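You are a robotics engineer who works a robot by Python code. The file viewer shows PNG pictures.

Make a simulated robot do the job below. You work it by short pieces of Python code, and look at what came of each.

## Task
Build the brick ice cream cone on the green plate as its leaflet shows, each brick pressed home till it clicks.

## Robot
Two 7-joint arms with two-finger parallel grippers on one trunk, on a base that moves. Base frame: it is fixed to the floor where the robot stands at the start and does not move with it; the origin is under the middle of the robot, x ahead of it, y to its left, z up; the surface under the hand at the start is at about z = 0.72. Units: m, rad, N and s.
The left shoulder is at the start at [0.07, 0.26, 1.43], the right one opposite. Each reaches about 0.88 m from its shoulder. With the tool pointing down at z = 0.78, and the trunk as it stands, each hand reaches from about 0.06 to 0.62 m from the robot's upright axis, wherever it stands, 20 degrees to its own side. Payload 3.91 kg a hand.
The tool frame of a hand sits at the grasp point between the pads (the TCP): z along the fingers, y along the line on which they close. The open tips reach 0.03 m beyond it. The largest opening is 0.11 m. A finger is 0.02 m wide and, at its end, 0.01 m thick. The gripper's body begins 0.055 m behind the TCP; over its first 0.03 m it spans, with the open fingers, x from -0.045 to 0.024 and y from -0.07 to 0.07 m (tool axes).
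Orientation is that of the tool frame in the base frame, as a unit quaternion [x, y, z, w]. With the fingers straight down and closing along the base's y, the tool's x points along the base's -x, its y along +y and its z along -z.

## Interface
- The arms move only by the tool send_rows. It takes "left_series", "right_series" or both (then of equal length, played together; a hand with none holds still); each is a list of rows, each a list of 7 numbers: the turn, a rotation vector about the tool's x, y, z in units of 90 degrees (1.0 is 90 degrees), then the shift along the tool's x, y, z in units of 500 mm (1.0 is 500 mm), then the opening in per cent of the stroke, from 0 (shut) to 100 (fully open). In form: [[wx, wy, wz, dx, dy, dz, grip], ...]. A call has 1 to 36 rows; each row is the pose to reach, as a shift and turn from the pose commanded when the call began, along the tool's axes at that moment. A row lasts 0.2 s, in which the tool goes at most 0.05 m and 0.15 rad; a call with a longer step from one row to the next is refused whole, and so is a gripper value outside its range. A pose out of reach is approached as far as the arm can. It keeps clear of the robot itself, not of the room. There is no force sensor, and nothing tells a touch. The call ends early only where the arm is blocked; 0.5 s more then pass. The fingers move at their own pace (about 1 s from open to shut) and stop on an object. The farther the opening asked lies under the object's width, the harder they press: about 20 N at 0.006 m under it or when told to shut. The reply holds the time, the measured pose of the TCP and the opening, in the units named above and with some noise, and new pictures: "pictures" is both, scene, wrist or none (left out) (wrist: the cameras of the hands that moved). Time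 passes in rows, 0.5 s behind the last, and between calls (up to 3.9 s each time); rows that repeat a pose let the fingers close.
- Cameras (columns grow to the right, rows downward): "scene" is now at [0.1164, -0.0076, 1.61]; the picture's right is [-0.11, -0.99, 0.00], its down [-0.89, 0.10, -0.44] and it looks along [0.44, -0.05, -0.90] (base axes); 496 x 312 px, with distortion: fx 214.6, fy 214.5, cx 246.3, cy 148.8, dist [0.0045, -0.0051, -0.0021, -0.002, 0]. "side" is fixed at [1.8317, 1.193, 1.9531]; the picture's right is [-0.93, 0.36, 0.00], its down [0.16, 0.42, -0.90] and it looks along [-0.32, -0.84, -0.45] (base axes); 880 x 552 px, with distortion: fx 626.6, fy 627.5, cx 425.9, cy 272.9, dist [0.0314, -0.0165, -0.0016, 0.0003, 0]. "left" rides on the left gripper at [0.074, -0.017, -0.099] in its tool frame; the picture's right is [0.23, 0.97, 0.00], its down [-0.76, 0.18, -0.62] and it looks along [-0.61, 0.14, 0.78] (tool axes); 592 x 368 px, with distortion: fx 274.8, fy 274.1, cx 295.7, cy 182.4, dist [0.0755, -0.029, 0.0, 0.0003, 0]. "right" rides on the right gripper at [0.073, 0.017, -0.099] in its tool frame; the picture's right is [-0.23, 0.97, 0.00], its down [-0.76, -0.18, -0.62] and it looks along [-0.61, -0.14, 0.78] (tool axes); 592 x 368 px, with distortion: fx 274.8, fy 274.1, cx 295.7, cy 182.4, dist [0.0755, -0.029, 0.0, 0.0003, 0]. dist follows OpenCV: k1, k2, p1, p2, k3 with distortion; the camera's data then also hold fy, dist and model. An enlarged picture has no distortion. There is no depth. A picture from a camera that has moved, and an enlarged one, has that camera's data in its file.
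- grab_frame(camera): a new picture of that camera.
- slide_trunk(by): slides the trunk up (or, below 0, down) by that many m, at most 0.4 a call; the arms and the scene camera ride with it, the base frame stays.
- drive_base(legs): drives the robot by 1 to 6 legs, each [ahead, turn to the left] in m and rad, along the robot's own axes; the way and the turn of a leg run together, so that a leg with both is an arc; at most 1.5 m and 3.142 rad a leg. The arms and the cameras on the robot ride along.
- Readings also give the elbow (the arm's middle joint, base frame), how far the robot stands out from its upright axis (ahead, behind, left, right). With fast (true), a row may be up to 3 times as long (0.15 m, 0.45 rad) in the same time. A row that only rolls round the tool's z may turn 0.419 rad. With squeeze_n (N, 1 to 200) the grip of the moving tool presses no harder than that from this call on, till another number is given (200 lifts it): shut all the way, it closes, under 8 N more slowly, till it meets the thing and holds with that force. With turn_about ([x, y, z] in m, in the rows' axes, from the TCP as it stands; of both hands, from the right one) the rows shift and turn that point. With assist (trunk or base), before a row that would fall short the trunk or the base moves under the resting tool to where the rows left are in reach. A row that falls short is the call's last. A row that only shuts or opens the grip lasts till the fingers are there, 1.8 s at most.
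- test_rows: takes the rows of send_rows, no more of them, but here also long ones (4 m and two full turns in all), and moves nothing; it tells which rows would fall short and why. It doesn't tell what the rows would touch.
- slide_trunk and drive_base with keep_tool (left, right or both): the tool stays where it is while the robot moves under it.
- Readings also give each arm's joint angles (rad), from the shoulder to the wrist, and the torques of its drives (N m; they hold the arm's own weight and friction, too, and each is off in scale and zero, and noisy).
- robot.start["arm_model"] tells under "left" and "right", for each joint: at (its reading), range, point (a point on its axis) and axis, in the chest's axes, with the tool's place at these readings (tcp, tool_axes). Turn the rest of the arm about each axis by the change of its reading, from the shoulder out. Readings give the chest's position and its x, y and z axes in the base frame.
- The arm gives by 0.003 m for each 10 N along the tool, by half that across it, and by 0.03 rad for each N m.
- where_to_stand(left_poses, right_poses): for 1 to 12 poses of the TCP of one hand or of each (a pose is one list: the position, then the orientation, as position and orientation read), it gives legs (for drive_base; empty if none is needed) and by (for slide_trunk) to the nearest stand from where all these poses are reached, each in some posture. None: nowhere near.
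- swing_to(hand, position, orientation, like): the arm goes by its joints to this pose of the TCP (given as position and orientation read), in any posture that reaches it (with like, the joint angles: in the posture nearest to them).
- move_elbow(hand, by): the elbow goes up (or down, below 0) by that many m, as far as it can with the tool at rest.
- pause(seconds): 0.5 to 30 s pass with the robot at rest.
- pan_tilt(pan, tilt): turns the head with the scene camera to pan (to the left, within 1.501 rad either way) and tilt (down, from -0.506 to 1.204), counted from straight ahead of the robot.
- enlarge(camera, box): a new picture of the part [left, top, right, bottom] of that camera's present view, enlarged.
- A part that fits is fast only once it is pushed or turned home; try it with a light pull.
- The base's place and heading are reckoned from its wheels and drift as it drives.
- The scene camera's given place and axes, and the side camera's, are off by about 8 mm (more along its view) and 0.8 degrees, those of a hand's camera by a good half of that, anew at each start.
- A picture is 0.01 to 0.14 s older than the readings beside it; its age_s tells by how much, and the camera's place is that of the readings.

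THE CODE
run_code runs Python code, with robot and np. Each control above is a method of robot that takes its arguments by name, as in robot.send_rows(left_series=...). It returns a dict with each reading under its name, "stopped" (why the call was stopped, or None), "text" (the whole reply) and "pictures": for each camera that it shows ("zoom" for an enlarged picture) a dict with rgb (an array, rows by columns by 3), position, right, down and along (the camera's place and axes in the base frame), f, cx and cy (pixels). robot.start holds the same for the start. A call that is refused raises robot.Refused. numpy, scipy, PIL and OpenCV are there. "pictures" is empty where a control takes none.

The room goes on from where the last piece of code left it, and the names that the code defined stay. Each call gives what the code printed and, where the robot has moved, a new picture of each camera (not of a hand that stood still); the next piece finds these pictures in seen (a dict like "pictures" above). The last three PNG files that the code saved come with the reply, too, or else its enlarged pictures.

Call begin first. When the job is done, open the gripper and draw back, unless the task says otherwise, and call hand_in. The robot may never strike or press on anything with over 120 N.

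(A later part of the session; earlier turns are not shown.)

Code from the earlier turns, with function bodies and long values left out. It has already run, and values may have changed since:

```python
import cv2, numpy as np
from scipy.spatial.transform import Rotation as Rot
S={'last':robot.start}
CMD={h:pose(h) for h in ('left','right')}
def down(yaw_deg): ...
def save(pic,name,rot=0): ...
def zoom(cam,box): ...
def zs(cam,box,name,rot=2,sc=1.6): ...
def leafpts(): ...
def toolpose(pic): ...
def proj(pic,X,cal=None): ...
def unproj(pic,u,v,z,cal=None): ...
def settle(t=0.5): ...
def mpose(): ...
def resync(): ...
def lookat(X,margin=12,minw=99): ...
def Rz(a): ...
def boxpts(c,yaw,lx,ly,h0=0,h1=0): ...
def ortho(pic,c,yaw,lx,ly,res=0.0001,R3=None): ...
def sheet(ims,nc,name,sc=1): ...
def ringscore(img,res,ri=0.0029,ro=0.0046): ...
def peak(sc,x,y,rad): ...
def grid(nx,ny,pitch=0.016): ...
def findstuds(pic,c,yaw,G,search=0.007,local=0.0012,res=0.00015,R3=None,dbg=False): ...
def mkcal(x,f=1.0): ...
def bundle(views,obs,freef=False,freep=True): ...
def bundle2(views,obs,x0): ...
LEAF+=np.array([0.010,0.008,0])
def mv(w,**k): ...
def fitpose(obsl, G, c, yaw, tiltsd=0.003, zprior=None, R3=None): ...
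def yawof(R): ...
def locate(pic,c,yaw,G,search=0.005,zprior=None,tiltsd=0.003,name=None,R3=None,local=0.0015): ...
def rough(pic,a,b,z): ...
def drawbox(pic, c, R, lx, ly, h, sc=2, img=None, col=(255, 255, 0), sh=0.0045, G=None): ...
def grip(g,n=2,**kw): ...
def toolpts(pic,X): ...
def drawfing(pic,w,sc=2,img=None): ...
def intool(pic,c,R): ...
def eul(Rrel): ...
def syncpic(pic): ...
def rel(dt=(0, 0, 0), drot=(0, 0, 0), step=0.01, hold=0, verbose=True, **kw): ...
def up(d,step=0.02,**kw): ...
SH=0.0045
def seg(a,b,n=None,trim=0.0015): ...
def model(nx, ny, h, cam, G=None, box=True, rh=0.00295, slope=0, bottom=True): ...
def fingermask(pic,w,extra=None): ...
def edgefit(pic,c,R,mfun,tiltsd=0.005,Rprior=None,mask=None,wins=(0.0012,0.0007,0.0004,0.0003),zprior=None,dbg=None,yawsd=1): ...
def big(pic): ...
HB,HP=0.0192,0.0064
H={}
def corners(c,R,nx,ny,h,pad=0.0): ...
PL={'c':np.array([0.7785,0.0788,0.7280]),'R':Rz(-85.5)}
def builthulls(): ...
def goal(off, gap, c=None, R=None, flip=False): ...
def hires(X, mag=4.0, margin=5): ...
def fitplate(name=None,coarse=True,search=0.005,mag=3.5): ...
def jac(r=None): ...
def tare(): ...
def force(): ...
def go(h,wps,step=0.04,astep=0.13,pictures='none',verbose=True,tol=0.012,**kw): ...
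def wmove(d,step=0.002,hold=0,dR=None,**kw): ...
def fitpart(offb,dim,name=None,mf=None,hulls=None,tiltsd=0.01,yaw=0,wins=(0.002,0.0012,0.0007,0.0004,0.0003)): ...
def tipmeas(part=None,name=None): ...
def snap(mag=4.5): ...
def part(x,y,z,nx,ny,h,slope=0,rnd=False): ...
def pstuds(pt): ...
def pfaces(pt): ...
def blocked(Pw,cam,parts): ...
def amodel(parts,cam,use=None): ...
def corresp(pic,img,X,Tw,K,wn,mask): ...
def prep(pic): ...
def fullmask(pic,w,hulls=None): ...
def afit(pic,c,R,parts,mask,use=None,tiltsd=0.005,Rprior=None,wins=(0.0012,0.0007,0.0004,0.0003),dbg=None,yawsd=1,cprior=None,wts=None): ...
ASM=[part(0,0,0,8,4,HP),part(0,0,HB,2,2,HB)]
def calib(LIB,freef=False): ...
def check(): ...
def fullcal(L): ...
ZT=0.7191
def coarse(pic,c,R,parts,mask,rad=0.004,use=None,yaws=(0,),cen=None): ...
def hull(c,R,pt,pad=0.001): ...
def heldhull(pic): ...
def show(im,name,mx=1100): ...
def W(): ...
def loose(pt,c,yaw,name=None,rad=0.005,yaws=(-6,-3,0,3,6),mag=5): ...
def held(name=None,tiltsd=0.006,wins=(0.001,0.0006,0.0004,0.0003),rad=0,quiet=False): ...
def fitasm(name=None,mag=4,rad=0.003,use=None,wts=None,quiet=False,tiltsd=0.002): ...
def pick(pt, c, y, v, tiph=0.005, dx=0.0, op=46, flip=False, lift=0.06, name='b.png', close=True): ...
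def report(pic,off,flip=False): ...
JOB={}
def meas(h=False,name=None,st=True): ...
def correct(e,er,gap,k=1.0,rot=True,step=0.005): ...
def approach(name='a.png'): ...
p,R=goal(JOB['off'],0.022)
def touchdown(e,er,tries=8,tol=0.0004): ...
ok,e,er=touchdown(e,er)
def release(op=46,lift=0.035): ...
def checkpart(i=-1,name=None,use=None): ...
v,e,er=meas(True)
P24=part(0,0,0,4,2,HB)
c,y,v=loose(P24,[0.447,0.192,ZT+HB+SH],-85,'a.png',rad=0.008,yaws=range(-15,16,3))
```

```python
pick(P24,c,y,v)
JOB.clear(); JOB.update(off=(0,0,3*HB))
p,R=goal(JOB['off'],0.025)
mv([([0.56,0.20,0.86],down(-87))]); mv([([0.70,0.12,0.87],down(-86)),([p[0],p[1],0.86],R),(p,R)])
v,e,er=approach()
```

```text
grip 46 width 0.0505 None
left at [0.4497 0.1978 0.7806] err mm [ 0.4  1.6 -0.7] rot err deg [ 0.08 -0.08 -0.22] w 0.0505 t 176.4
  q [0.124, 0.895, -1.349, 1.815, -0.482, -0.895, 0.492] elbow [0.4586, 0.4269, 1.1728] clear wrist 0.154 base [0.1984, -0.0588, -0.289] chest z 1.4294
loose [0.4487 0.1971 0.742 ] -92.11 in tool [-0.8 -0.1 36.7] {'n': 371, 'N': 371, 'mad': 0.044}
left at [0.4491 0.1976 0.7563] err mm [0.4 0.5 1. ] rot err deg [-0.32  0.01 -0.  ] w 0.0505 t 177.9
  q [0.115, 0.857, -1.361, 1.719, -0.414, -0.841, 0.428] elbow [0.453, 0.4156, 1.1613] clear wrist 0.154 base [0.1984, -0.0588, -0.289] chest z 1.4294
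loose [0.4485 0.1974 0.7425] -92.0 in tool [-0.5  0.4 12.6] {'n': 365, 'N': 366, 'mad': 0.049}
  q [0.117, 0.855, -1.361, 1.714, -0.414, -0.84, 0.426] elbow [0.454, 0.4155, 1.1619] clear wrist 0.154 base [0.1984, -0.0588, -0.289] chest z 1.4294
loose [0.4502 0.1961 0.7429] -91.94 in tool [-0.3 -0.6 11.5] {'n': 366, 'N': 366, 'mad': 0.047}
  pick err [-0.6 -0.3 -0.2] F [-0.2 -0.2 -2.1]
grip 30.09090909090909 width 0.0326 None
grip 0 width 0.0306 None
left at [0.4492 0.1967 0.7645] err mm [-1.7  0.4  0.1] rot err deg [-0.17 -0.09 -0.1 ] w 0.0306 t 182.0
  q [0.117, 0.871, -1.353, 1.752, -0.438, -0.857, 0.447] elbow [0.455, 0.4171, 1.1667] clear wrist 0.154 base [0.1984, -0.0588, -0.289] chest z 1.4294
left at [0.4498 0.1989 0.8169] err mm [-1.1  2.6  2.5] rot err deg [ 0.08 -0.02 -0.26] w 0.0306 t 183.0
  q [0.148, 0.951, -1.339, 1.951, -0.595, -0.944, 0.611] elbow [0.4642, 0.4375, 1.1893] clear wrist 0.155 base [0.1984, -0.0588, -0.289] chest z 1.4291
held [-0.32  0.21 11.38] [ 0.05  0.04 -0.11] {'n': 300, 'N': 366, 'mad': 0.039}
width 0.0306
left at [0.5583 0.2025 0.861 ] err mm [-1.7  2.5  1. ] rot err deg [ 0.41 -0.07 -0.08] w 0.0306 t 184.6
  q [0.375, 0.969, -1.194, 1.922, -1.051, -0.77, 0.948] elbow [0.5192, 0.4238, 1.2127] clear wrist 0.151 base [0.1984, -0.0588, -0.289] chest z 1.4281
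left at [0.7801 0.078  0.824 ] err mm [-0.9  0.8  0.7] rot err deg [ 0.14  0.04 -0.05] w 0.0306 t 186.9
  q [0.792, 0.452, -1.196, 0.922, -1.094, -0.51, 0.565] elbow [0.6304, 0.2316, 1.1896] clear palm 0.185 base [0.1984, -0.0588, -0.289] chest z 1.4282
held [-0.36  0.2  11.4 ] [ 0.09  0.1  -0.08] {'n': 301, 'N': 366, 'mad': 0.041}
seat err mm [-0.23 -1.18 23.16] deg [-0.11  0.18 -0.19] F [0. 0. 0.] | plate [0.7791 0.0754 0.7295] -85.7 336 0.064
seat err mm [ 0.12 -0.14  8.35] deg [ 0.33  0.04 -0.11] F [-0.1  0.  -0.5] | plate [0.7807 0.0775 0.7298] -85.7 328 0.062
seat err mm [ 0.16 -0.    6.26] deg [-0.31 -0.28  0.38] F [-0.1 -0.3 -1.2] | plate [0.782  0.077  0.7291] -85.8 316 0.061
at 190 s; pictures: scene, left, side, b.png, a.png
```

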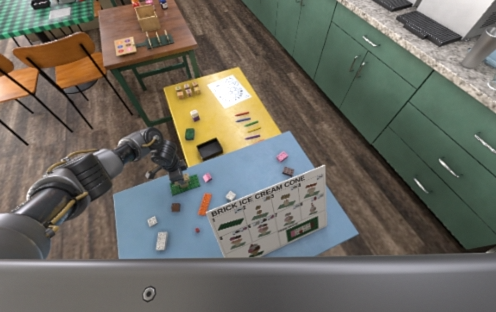

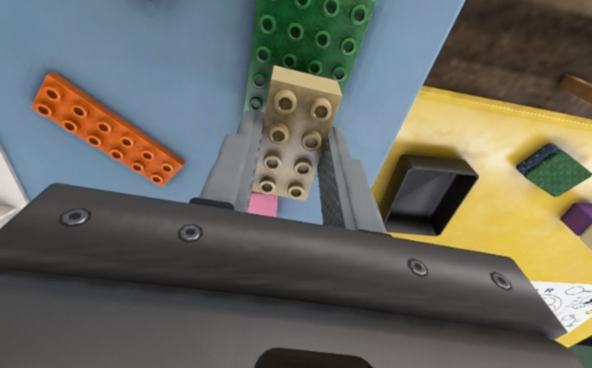

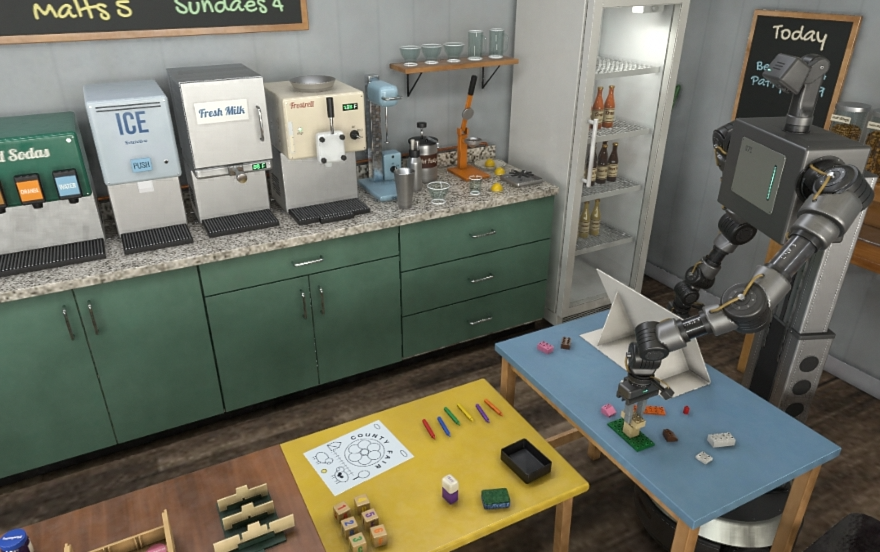

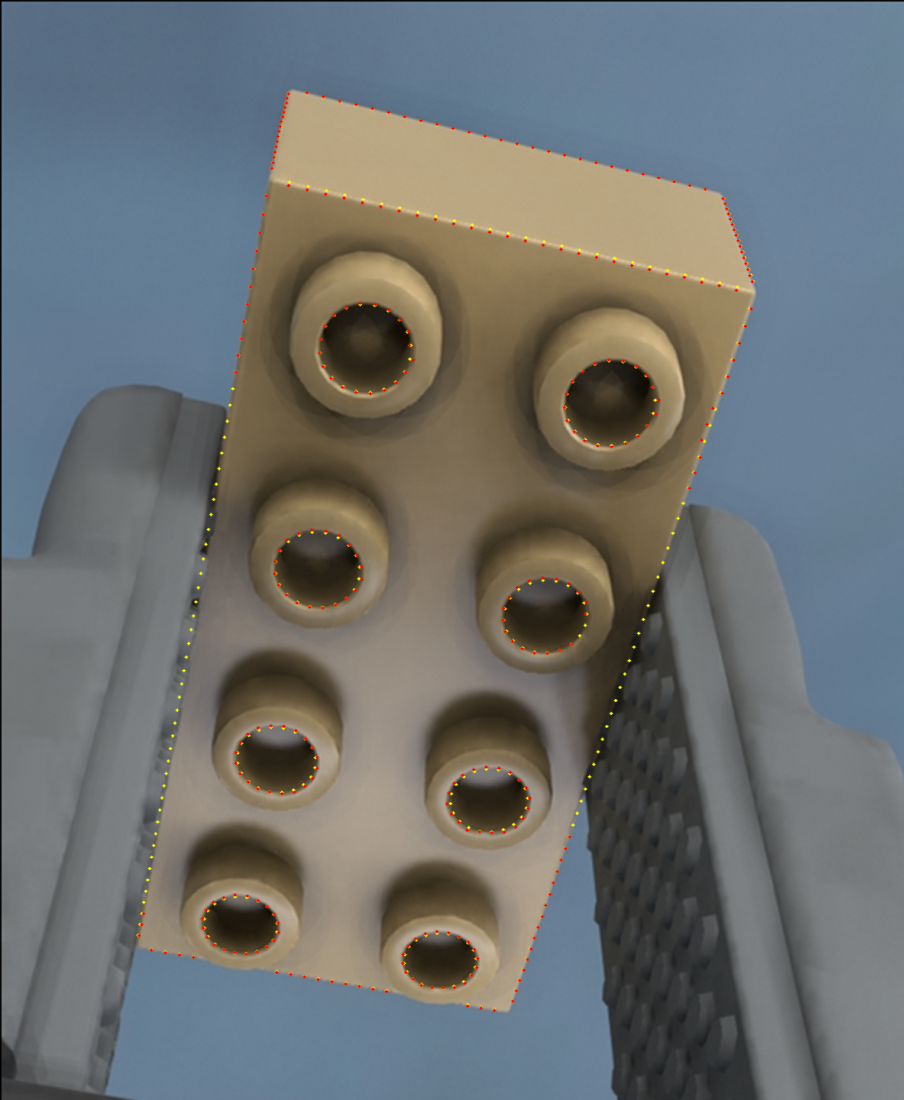

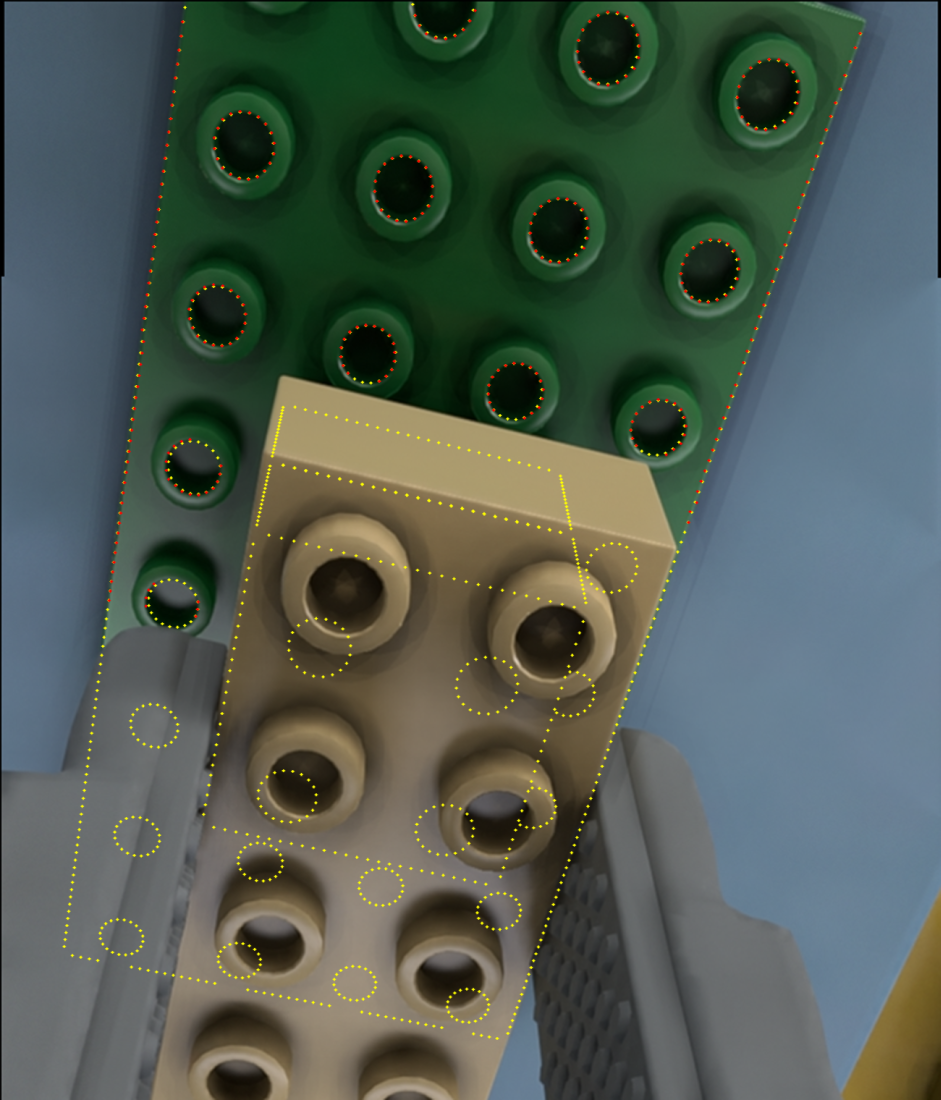

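```python
PT={'rv':np.radians([-0.12,0.12,0])}
def fitasm(name=None,mag=4,rad=0.003,use=None,wts=None,quiet=False,tiltsd=0.0005):
    c,R=PL['c'],PL['R']; us=range(len(ASM)) if use is None else use
    v=hires(np.vstack([hull(c,R,ASM[i],0.004) for i in us]),mag); mk=fullmask(v,W(),heldhull(v)); im=big(v) if name else None
    c,R=coarse(v,c,R,ASM,mk,rad,use)
    c,R=afit(v,c,R,ASM,mk,use=use,dbg=im,tiltsd=tiltsd,Rprior=Rot.from_rotvec(PT['rv']).as_matrix()@Rz(yawof(R)),wts=wts,wins=(0.0015,0.001,0.0006,0.0004,0.0003))
    PL.update(c=c,R=R)
    if not quiet: print('asm',c.round(4),round(yawof(R),2),'tilt',np.degrees(R[:2,2]).round(2),S['fit'],np.bincount(S['corr'][7]).tolist())
    if name: show(im,name)
    return v
def press(fmax=26,step=0.0025):
    for k in range(10):
        wmove([0,0,-step]); v,e,er=meas(); f=-force()[2]
        if (e[2]<0.0008 and f>19) or f>fmax: break
    v,e,er=meas(True,st=False); return e,er
v,e,er=meas(st=False)
ok,e,er=touchdown(e,er)
if ok: e,er=press()
```

```text
seat err mm [0.23 0.02 6.21] deg [-0.32 -0.17  0.39] F [0. 0. 0.] | plate [0.782  0.077  0.7292] -85.8 316 0.064
seat err mm [ 0.11 -0.12  4.35] deg [-0.33 -0.23  0.37] F [0.2 0.2 0.6] | plate [0.7822 0.0762 0.7289] -85.8 309 0.066
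seat err mm [ 0.11 -0.15  3.69] deg [-0.32 -0.26  0.09] F [ 0.9  0.3 -3.2] | plate [0.7816 0.0764 0.7298] -85.5 306 0.069
seat err mm [ 0.07 -0.07  3.46] deg [-0.31 -0.38  0.08] F [ 0.2  0.8 -7.6] | plate [0.7811 0.076  0.729 ] -85.5 305 0.069
seat err mm [ 0.11 -0.1   2.06] deg [-0.25 -0.27  0.13] F [  0.4  -0.9 -11.3] | plate [0.7804 0.0759 0.7294] -85.4 301 0.068
seat err mm [ 0.1  -0.14  0.46] deg [-0.13 -0.23  0.16] F [  0.4  -1.6 -12.8] | plate [0.7806 0.0751 0.7294] -85.4 295 0.067
seat err mm [ 0.11 -0.13  0.36] deg [-0.02 -0.14  0.16] F [  1.8  -2.6 -19.8] | plate [0.7806 0.0751 0.7295] -85.4 293 0.07
held [-0.32  0.18 11.31] [ 0.08  0.14 -0.09] {'n': 301, 'N': 366, 'mad': 0.047}
seat err mm [ 0.06 -0.15  0.44] deg [-0.01 -0.09  0.16] F [  1.8  -2.6 -19.8] | plate [0.7806 0.0752 0.7295] -85.4 293 0.068
at 197 s; pictures: scene, left, side, 944_zoom.png, 945_zoom.png, 946_zoom.png
```

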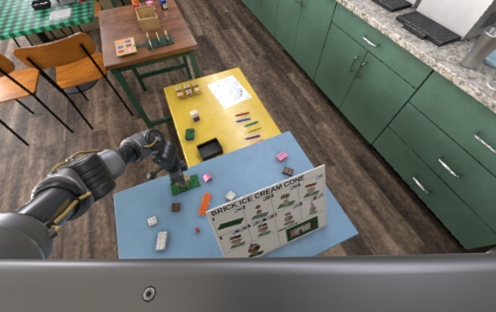

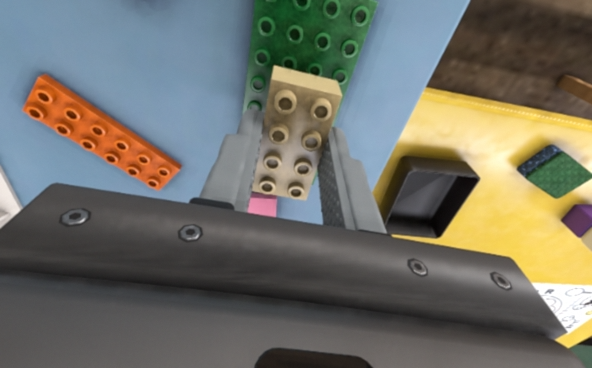

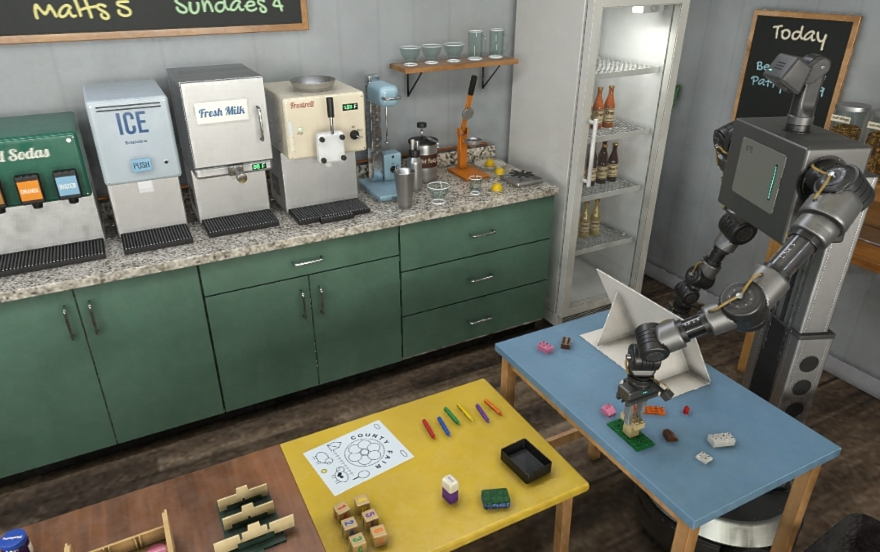

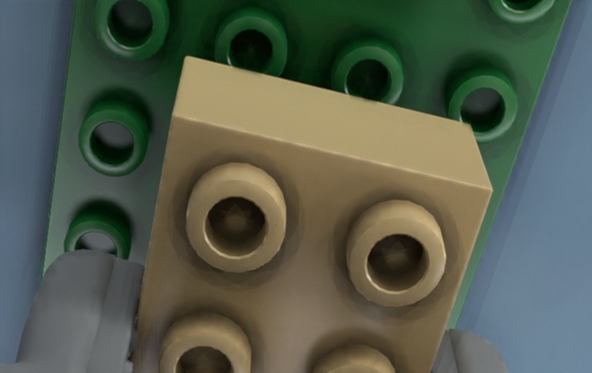

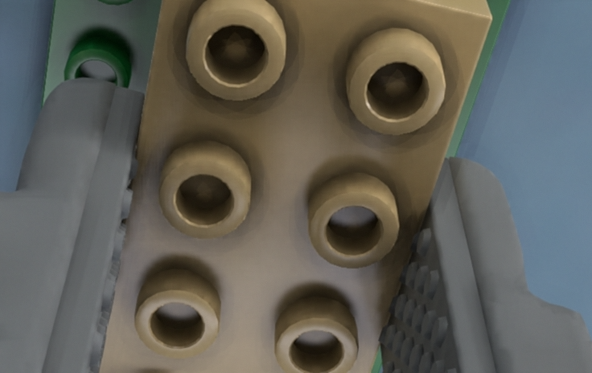

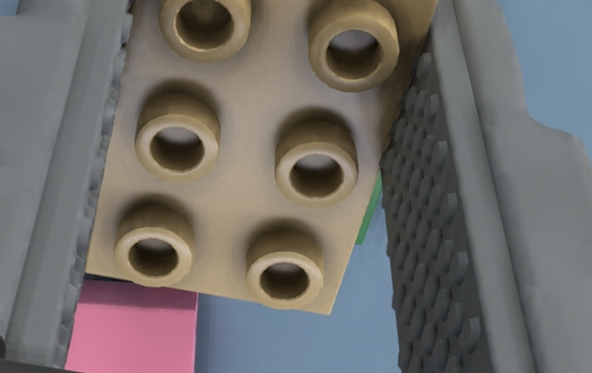

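```python
wmove([0,0,-0.002]); v,e,er=meas()
release(); checkpart()
LEAF+=np.array([0.003,0.004,0.004]);LP=leafpts()
mv([([0.77,0.07,0.87],down(-80)),([0.70,0.04,0.86],down(-45))]); grip(70)
mv([([0.67,0.01,0.82],down(-30))]); settle()
zs('side',[560,280,780,418],'b.png',0,1.3)
v=zoom('left',[150,0,450,187])
save(big(v),'a.png')
```

```text
seat err mm [ 0.07 -0.16  0.43] deg [-0.06 -0.08  0.14] F [  2.6  -3.7 -25.4] | plate [0.7807 0.0751 0.7295] -85.4 293 0.066
grip 46 width 0.0507 None
left at [0.7821 0.0801 0.8347] err mm [2.8 3.9 0.9] rot err deg [-0.22 -0.33  0.25] w 0.0507 t 201.4
  q [0.81, 0.475, -1.216, 0.97, -1.115, -0.496, 0.621] elbow [0.632, 0.2411, 1.1949] clear palm 0.18 base [0.1984, -0.0588, -0.289] chest z 1.43
asm [0.78   0.0767 0.7298] -85.59 tilt [0.13 0.12] {'n': 470, 'N': 566, 'mad': 0.066} [470]
part 3 off by mm [ 0.16 -0.02  0.38] deg [0.07 0.09 0.27] {'n': 373, 'N': 373, 'mad': 0.046}
left at [0.701  0.0417 0.8596] err mm [ 1.   1.7 -0.4] rot err deg [-0.07 -0.47 -0.18] w 0.0507 t 203.4
  q [0.71, 0.51, -1.166, 1.377, -1.29, -0.689, 1.681] elbow [0.61, 0.2565, 1.1776] clear palm 0.102 base [0.1984, -0.0588, -0.289] chest z 1.43
grip 70 width 0.0766 None
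left at [0.6709 0.0128 0.8192] err mm [ 0.9  2.8 -0.8] rot err deg [0.03 0.11 0.09] w 0.0766 t 205.6
  q [0.625, 0.417, -1.145, 1.286, -1.196, -0.768, 1.859] elbow [0.5869, 0.2317, 1.1481] clear wrist 0.066 base [0.1984, -0.0588, -0.289] chest z 1.43
at 206 s; pictures: scene, left, side, b.png, a.png
```

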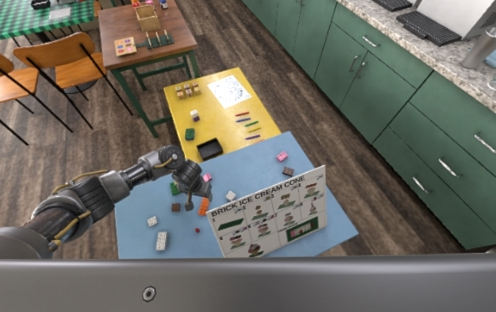

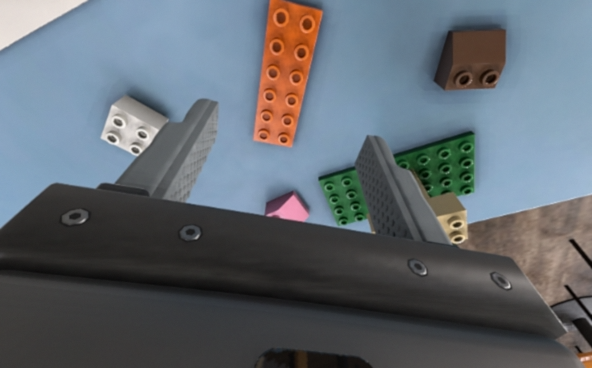

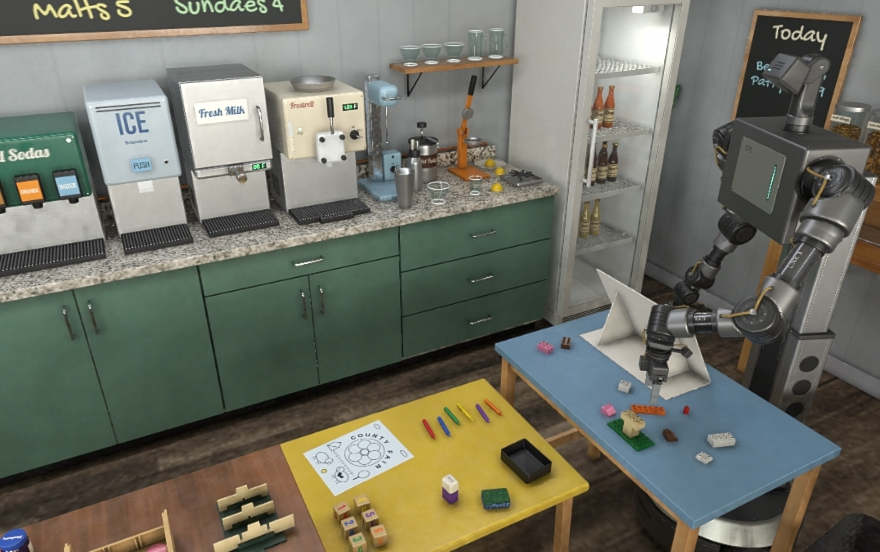

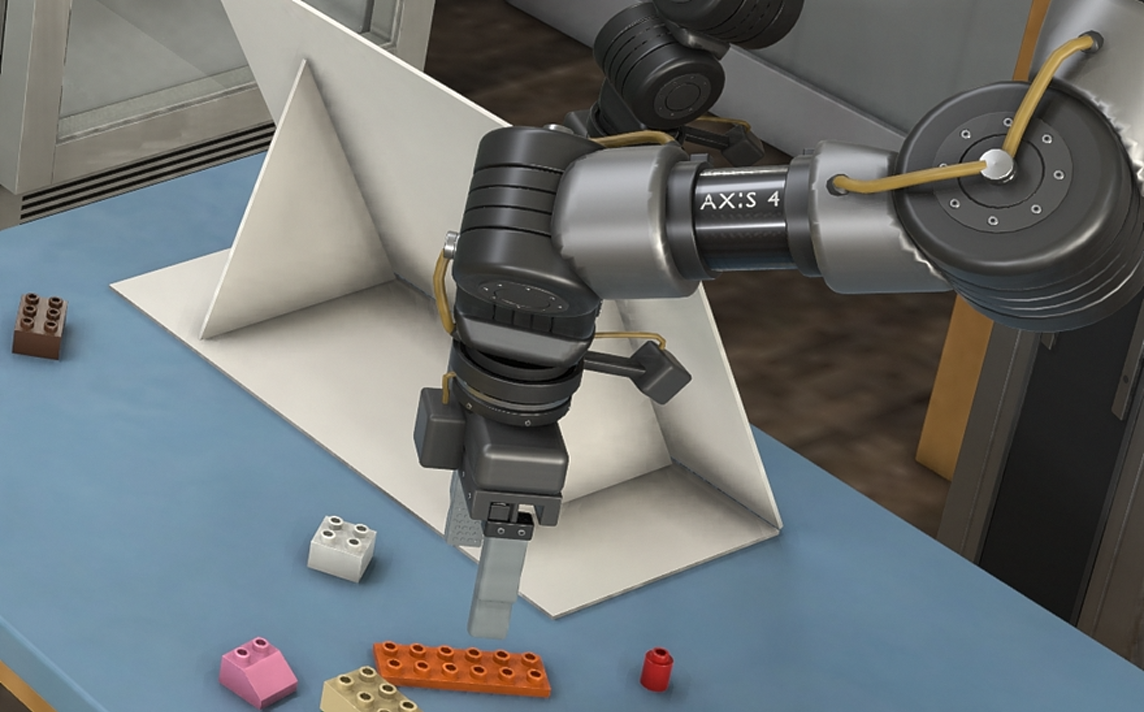

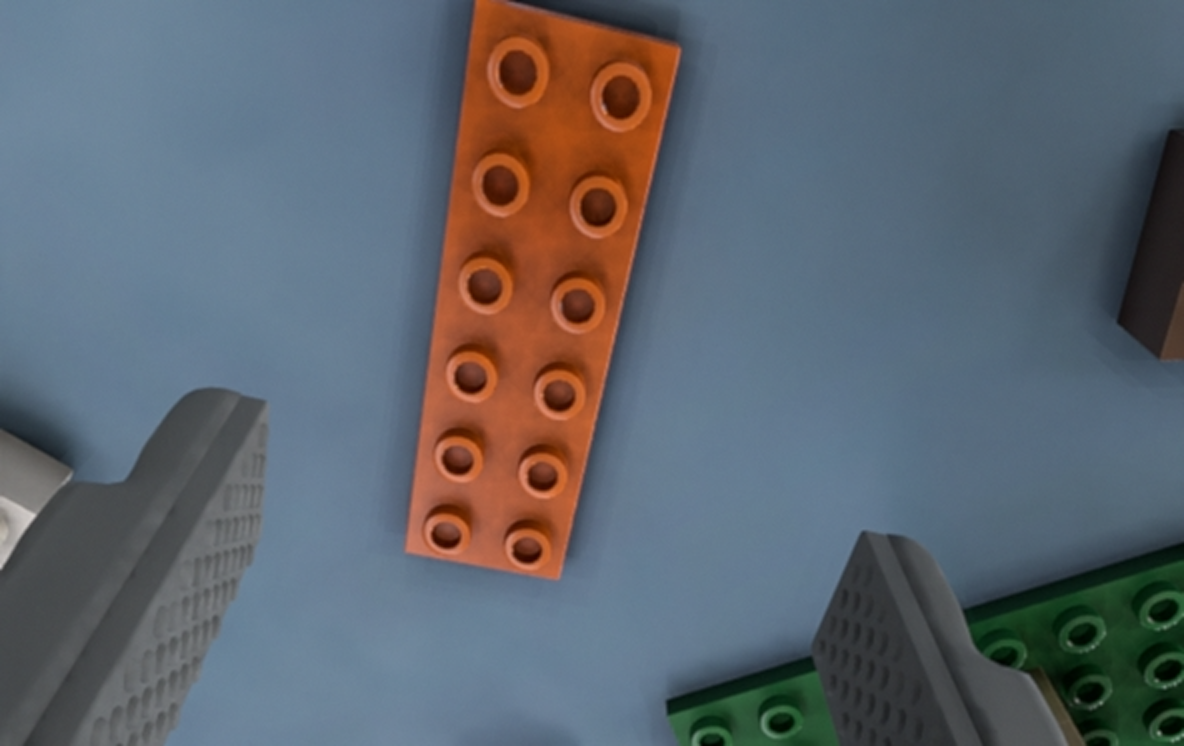

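```python
P26=part(0,0,0,6,2,HP)
A=unproj(v,569/2,84/2,0.73);B_=unproj(v,487/2,540/2,0.73); c=(A+B_)/2; y=np.degrees(np.arctan2(*(B_-A)[1::-1])); print(c,y)
c,y,v=loose(P26,c,y,'a.png',rad=0.003)
pick(P26,c,y,v,tiph=0.0012,lift=0.04)
```

```text
[0.66343525 0.00809677 0.73      ] -28.61199459629375
loose [0.6639 0.0079 0.7299] -28.56 in tool [ 3.6 -8.1 87.7] {'n': 426, 'N': 426, 'mad': 0.054}
grip 46 width 0.0506 None
left at [0.6636 0.0063 0.77  ] err mm [-0.3 -1.6  2.1] rot err deg [ 0.11 -0.03 -0.04] w 0.0506 t 208.2
  q [0.585, 0.36, -1.192, 1.115, -0.991, -0.737, 1.702] elbow [0.573, 0.2139, 1.1343] clear wrist 0.062 base [0.1984, -0.0588, -0.289] chest z 1.43
loose [0.6649 0.0073 0.7304] -28.59 in tool [ 0.5  1.  38.8] {'n': 443, 'N': 443, 'mad': 0.049}
left at [0.6649 0.0074 0.754 ] err mm [-0.   0.1  1.3] rot err deg [ 0.11 -0.03 -0.02] w 0.0506 t 209.5
  q [0.578, 0.339, -1.213, 1.042, -0.923, -0.705, 1.639] elbow [0.5719, 0.2054, 1.1308] clear fore 0.065 base [0.1984, -0.0588, -0.289] chest z 1.43
loose [0.6639 0.0073 0.73  ] -28.52 in tool [ 0.4 -0.3 22.2] {'n': 441, 'N': 441, 'mad': 0.051}
  q [0.576, 0.335, -1.215, 1.035, -0.915, -0.703, 1.632] elbow [0.5704, 0.2044, 1.129] clear fore 0.064 base [0.1984, -0.0588, -0.289] chest z 1.43
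loose [0.6634 0.0069 0.7302] -28.53 in tool [-0.6  0.1 20.2] {'n': 440, 'N': 441, 'mad': 0.048}
  pick err [ 0.6 -0.2  0.1] F [ 0.6 -0.4 -1.9]
grip 30.09090909090909 width 0.0324 None
grip 0 width 0.0309 None
left at [0.6641 0.0083 0.7625] err mm [1.3 1.2 2.1] rot err deg [-0.53 -0.01 -0.09] w 0.0309 t 213.4
  q [0.576, 0.356, -1.196, 1.087, -0.953, -0.717, 1.662] elbow [0.5713, 0.2124, 1.1307] clear wrist 0.064 base [0.1984, -0.0588, -0.289] chest z 1.43
left at [0.6638 0.0081 0.791 ] err mm [1.  1.  0.6] rot err deg [-0.42 -0.04 -0.09] w 0.0309 t 214.2
  q [0.6, 0.394, -1.183, 1.213, -1.075, -0.75, 1.792] elbow [0.5788, 0.2247, 1.1391] clear wrist 0.059 base [0.1984, -0.0588, -0.289] chest z 1.4297
held [-0.79  0.21 20.42] [-0.03 -0.27 -0.  ] {'n': 386, 'N': 441, 'mad': 0.047}
width 0.0309
at 215 s; pictures: scene, left, side, a.png, b.png
```

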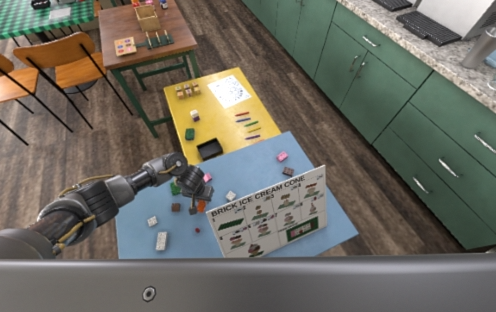

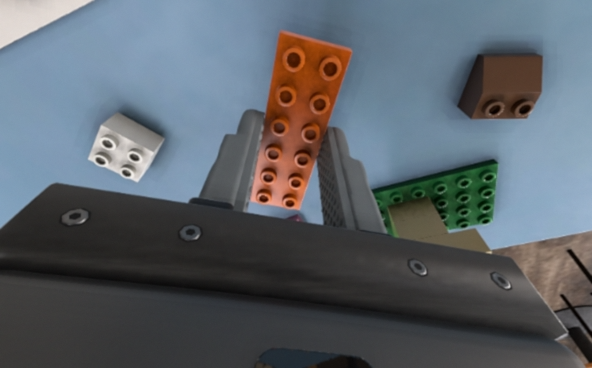

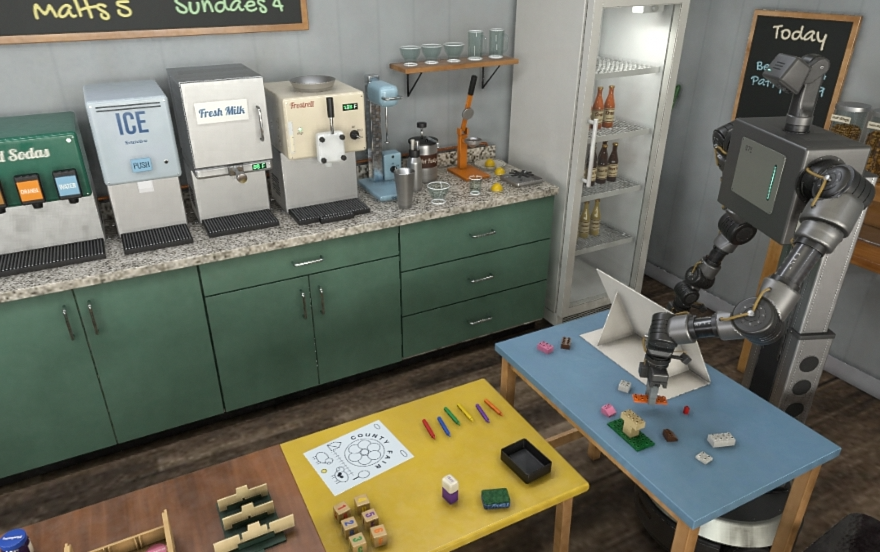

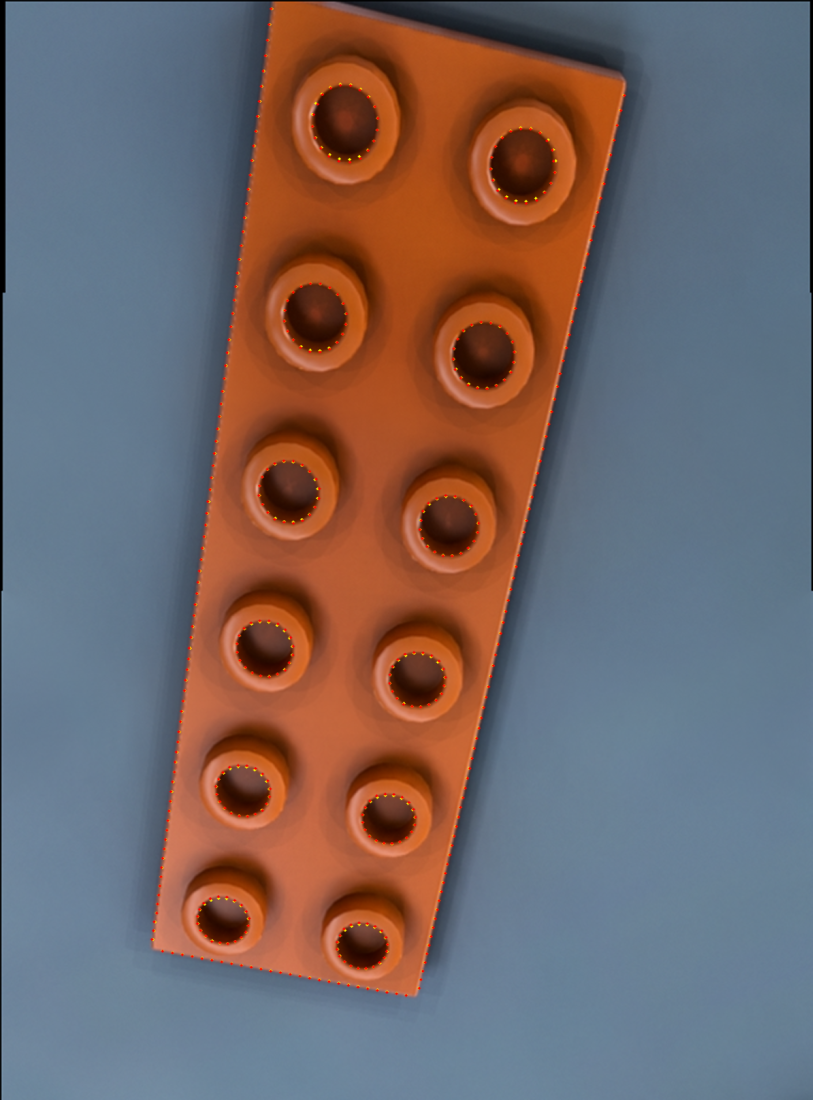

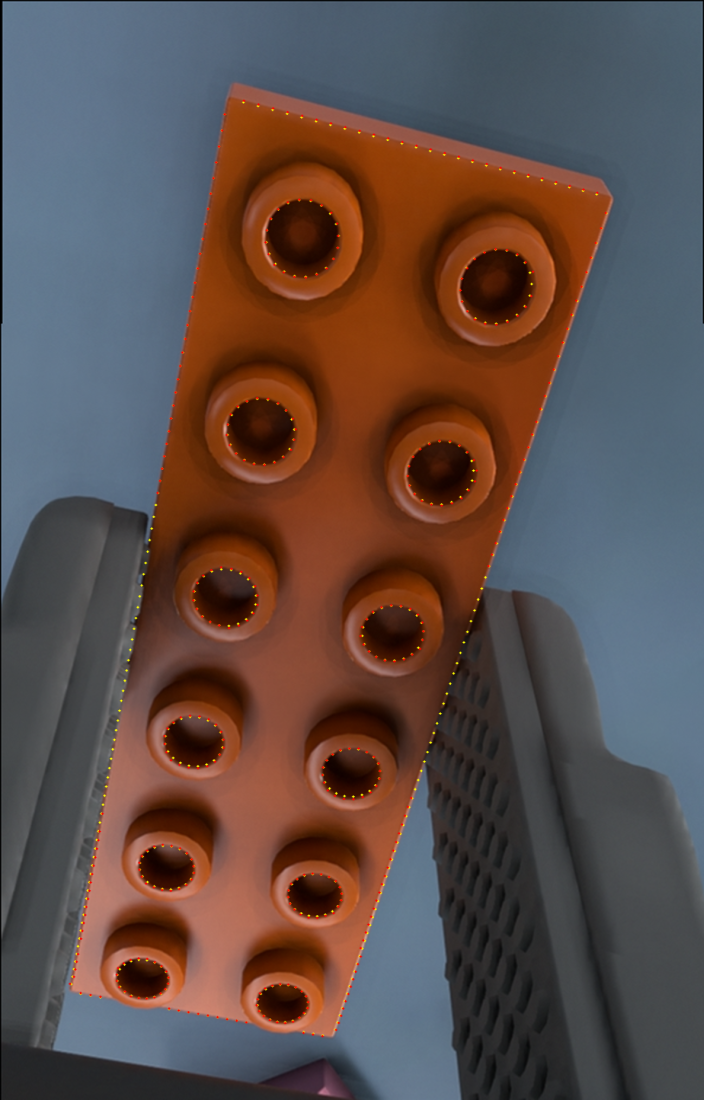

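```python
JOB.clear(); JOB.update(off=(0,0,3*HB+HP))
p,R=goal(JOB['off'],0.025)
mv([([0.675,0.02,0.86],down(-35)),([0.74,0.06,0.86],down(-75)),([p[0],p[1],0.86],R),(p,R)])
v,e,er=approach()
```

```text
left at [0.7793 0.0777 0.8439] err mm [-0.7  0.   4.7] rot err deg [-0.31  0.14  0.05] w 0.0309 t 217.4
  q [0.906, 0.497, -1.443, 1.038, -1.079, -0.372, 0.773] elbow [0.6516, 0.2424, 1.2157] clear palm 0.174 base [0.1984, -0.0588, -0.289] chest z 1.4299
held [-0.73  0.17 20.34] [-0.18 -0.05  0.  ] {'n': 382, 'N': 441, 'mad': 0.043}
seat err mm [-1.14 -0.82 27.78] deg [-0.13 -0.04  0.11] F [0. 0. 0.] | plate [0.7805 0.0769 0.7287] -85.5 264 0.065
seat err mm [1.11 0.85 6.2 ] deg [-0.13  0.05 -0.4 ] F [-0.  -0.  -1.5] | plate [0.78   0.0756 0.729 ] -85.5 231 0.069
seat err mm [-0.37  0.37  6.06] deg [-0.23 -0.04  0.09] F [ 0.1 -0.2 -0.9] | plate [0.7803 0.0761 0.7302] -85.4 230 0.07
at 220 s; pictures: scene, left, side, a.png
```

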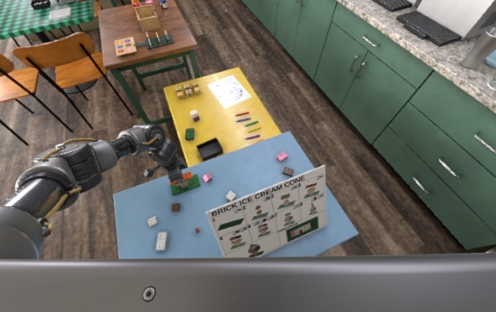

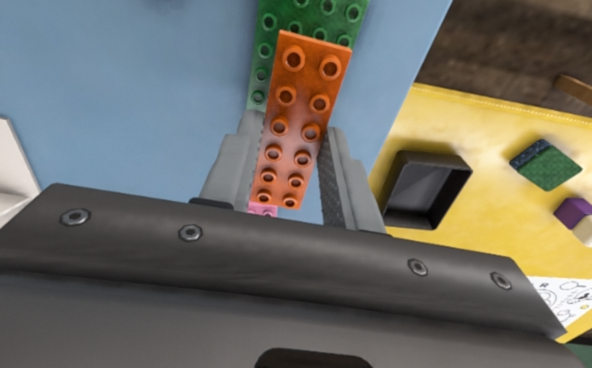

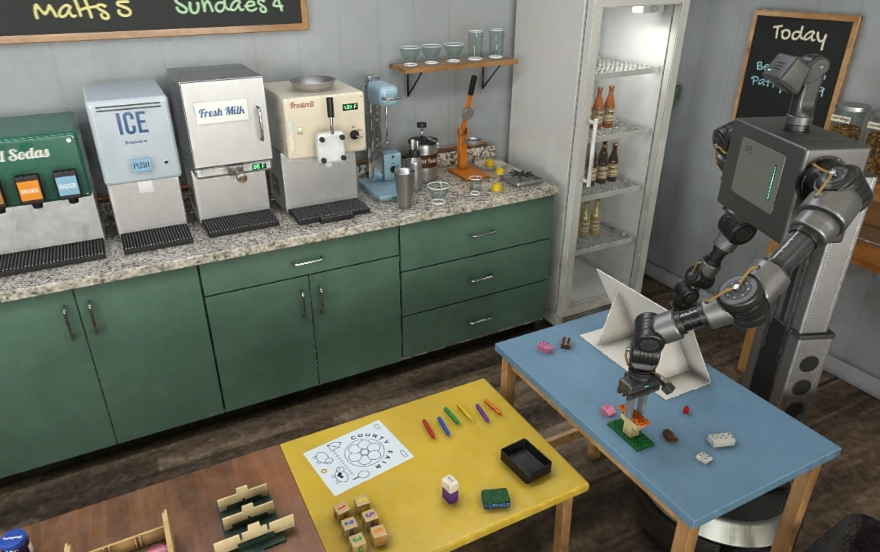

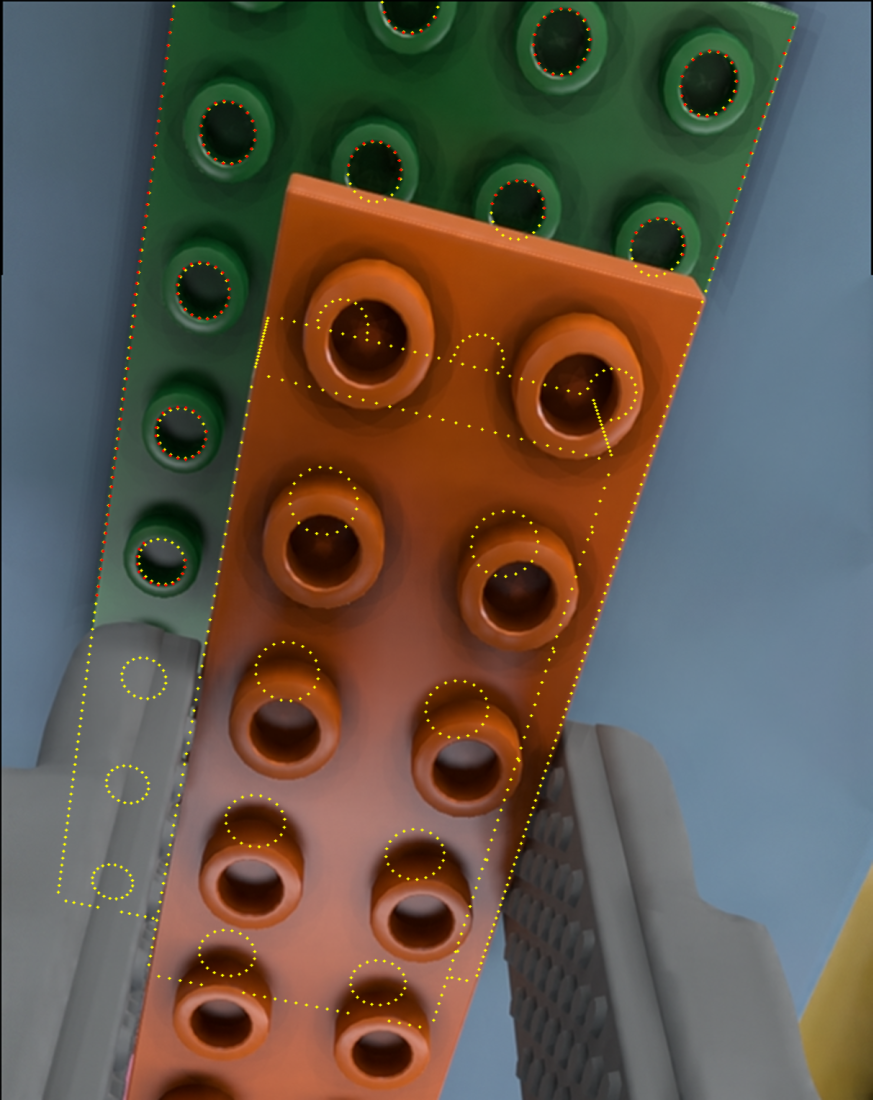

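```python
def approach(name='a.png'):
    settle(); tare(); v,e,er=meas(True,st=False); syncpic(v)
    correct(e,er,0.0115,step=0.01); v,e,er=meas()
    correct(e,er,0.0068); v,e,er=meas(name=name); tare(); return v,e,er
ok,e,er=touchdown(e,er)
if ok: e,er=press(fmax=25)
```

```text
seat err mm [-0.3   0.26  4.95] deg [-0.07  0.03  0.12] F [-0.2  0.2 -0.5] | plate [0.7803 0.0761 0.7287] -85.5 232 0.063
seat err mm [-0.63  0.64  4.34] deg [-0.11 -0.1   0.1 ] F [0.  0.2 0. ] | plate [0.7803 0.0758 0.7294] -85.5 226 0.068
seat err mm [-0.33  0.67  5.61] deg [-0.05  0.02  0.1 ] F [ 0.3 -0.2 -1.1] | plate [0.7811 0.0777 0.7294] -85.5 231 0.069
seat err mm [ 0.33 -0.15  3.86] deg [-0.06 -0.08  0.1 ] F [ 0.   0.2 -0.7] | plate [0.7798 0.0777 0.7289] -85.5 229 0.069
seat err mm [ 0.35 -0.15  3.55] deg [-0.03 -0.09  0.1 ] F [-0.2 -0.2 -3.5] | plate [0.7799 0.0778 0.7289] -85.5 229 0.065
seat err mm [ 0.44 -0.15  3.28] deg [0.26 0.02 0.13] F [-1.  -0.4 -9.1] | plate [0.7797 0.0774 0.7296] -85.5 228 0.073
seat err mm [ 0.46 -0.1   3.12] deg [0.18 0.04 0.11] F [  0.9  -1.4 -13.2] | plate [0.7796 0.0775 0.7296] -85.5 227 0.066
seat err mm [ 0.46 -0.02  2.77] deg [ 0.13 -0.01  0.08] F [  2.7  -0.8 -21.1] | plate [0.782  0.0754 0.7294] -85.5 226 0.072
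seat err mm [ 0.4  -0.08 -0.03] deg [ 0.15 -0.04  0.09] F [  2.1  -1.8 -19.6] | plate [0.7805 0.0762 0.7302] -85.5 227 0.069
held [-0.65  0.16 20.17] [-0.3  -0.01  0.03] {'n': 384, 'N': 441, 'mad': 0.047}
seat err mm [ 0.32 -0.07  0.15] deg [0.28 0.   0.06] F [  2.1  -1.8 -19.6] | plate [0.7805 0.0762 0.7302] -85.5 227 0.073
at 230 s; pictures: scene, left, side, 1153_zoom.png, 1154_zoom.png, 1155_zoom.png
```

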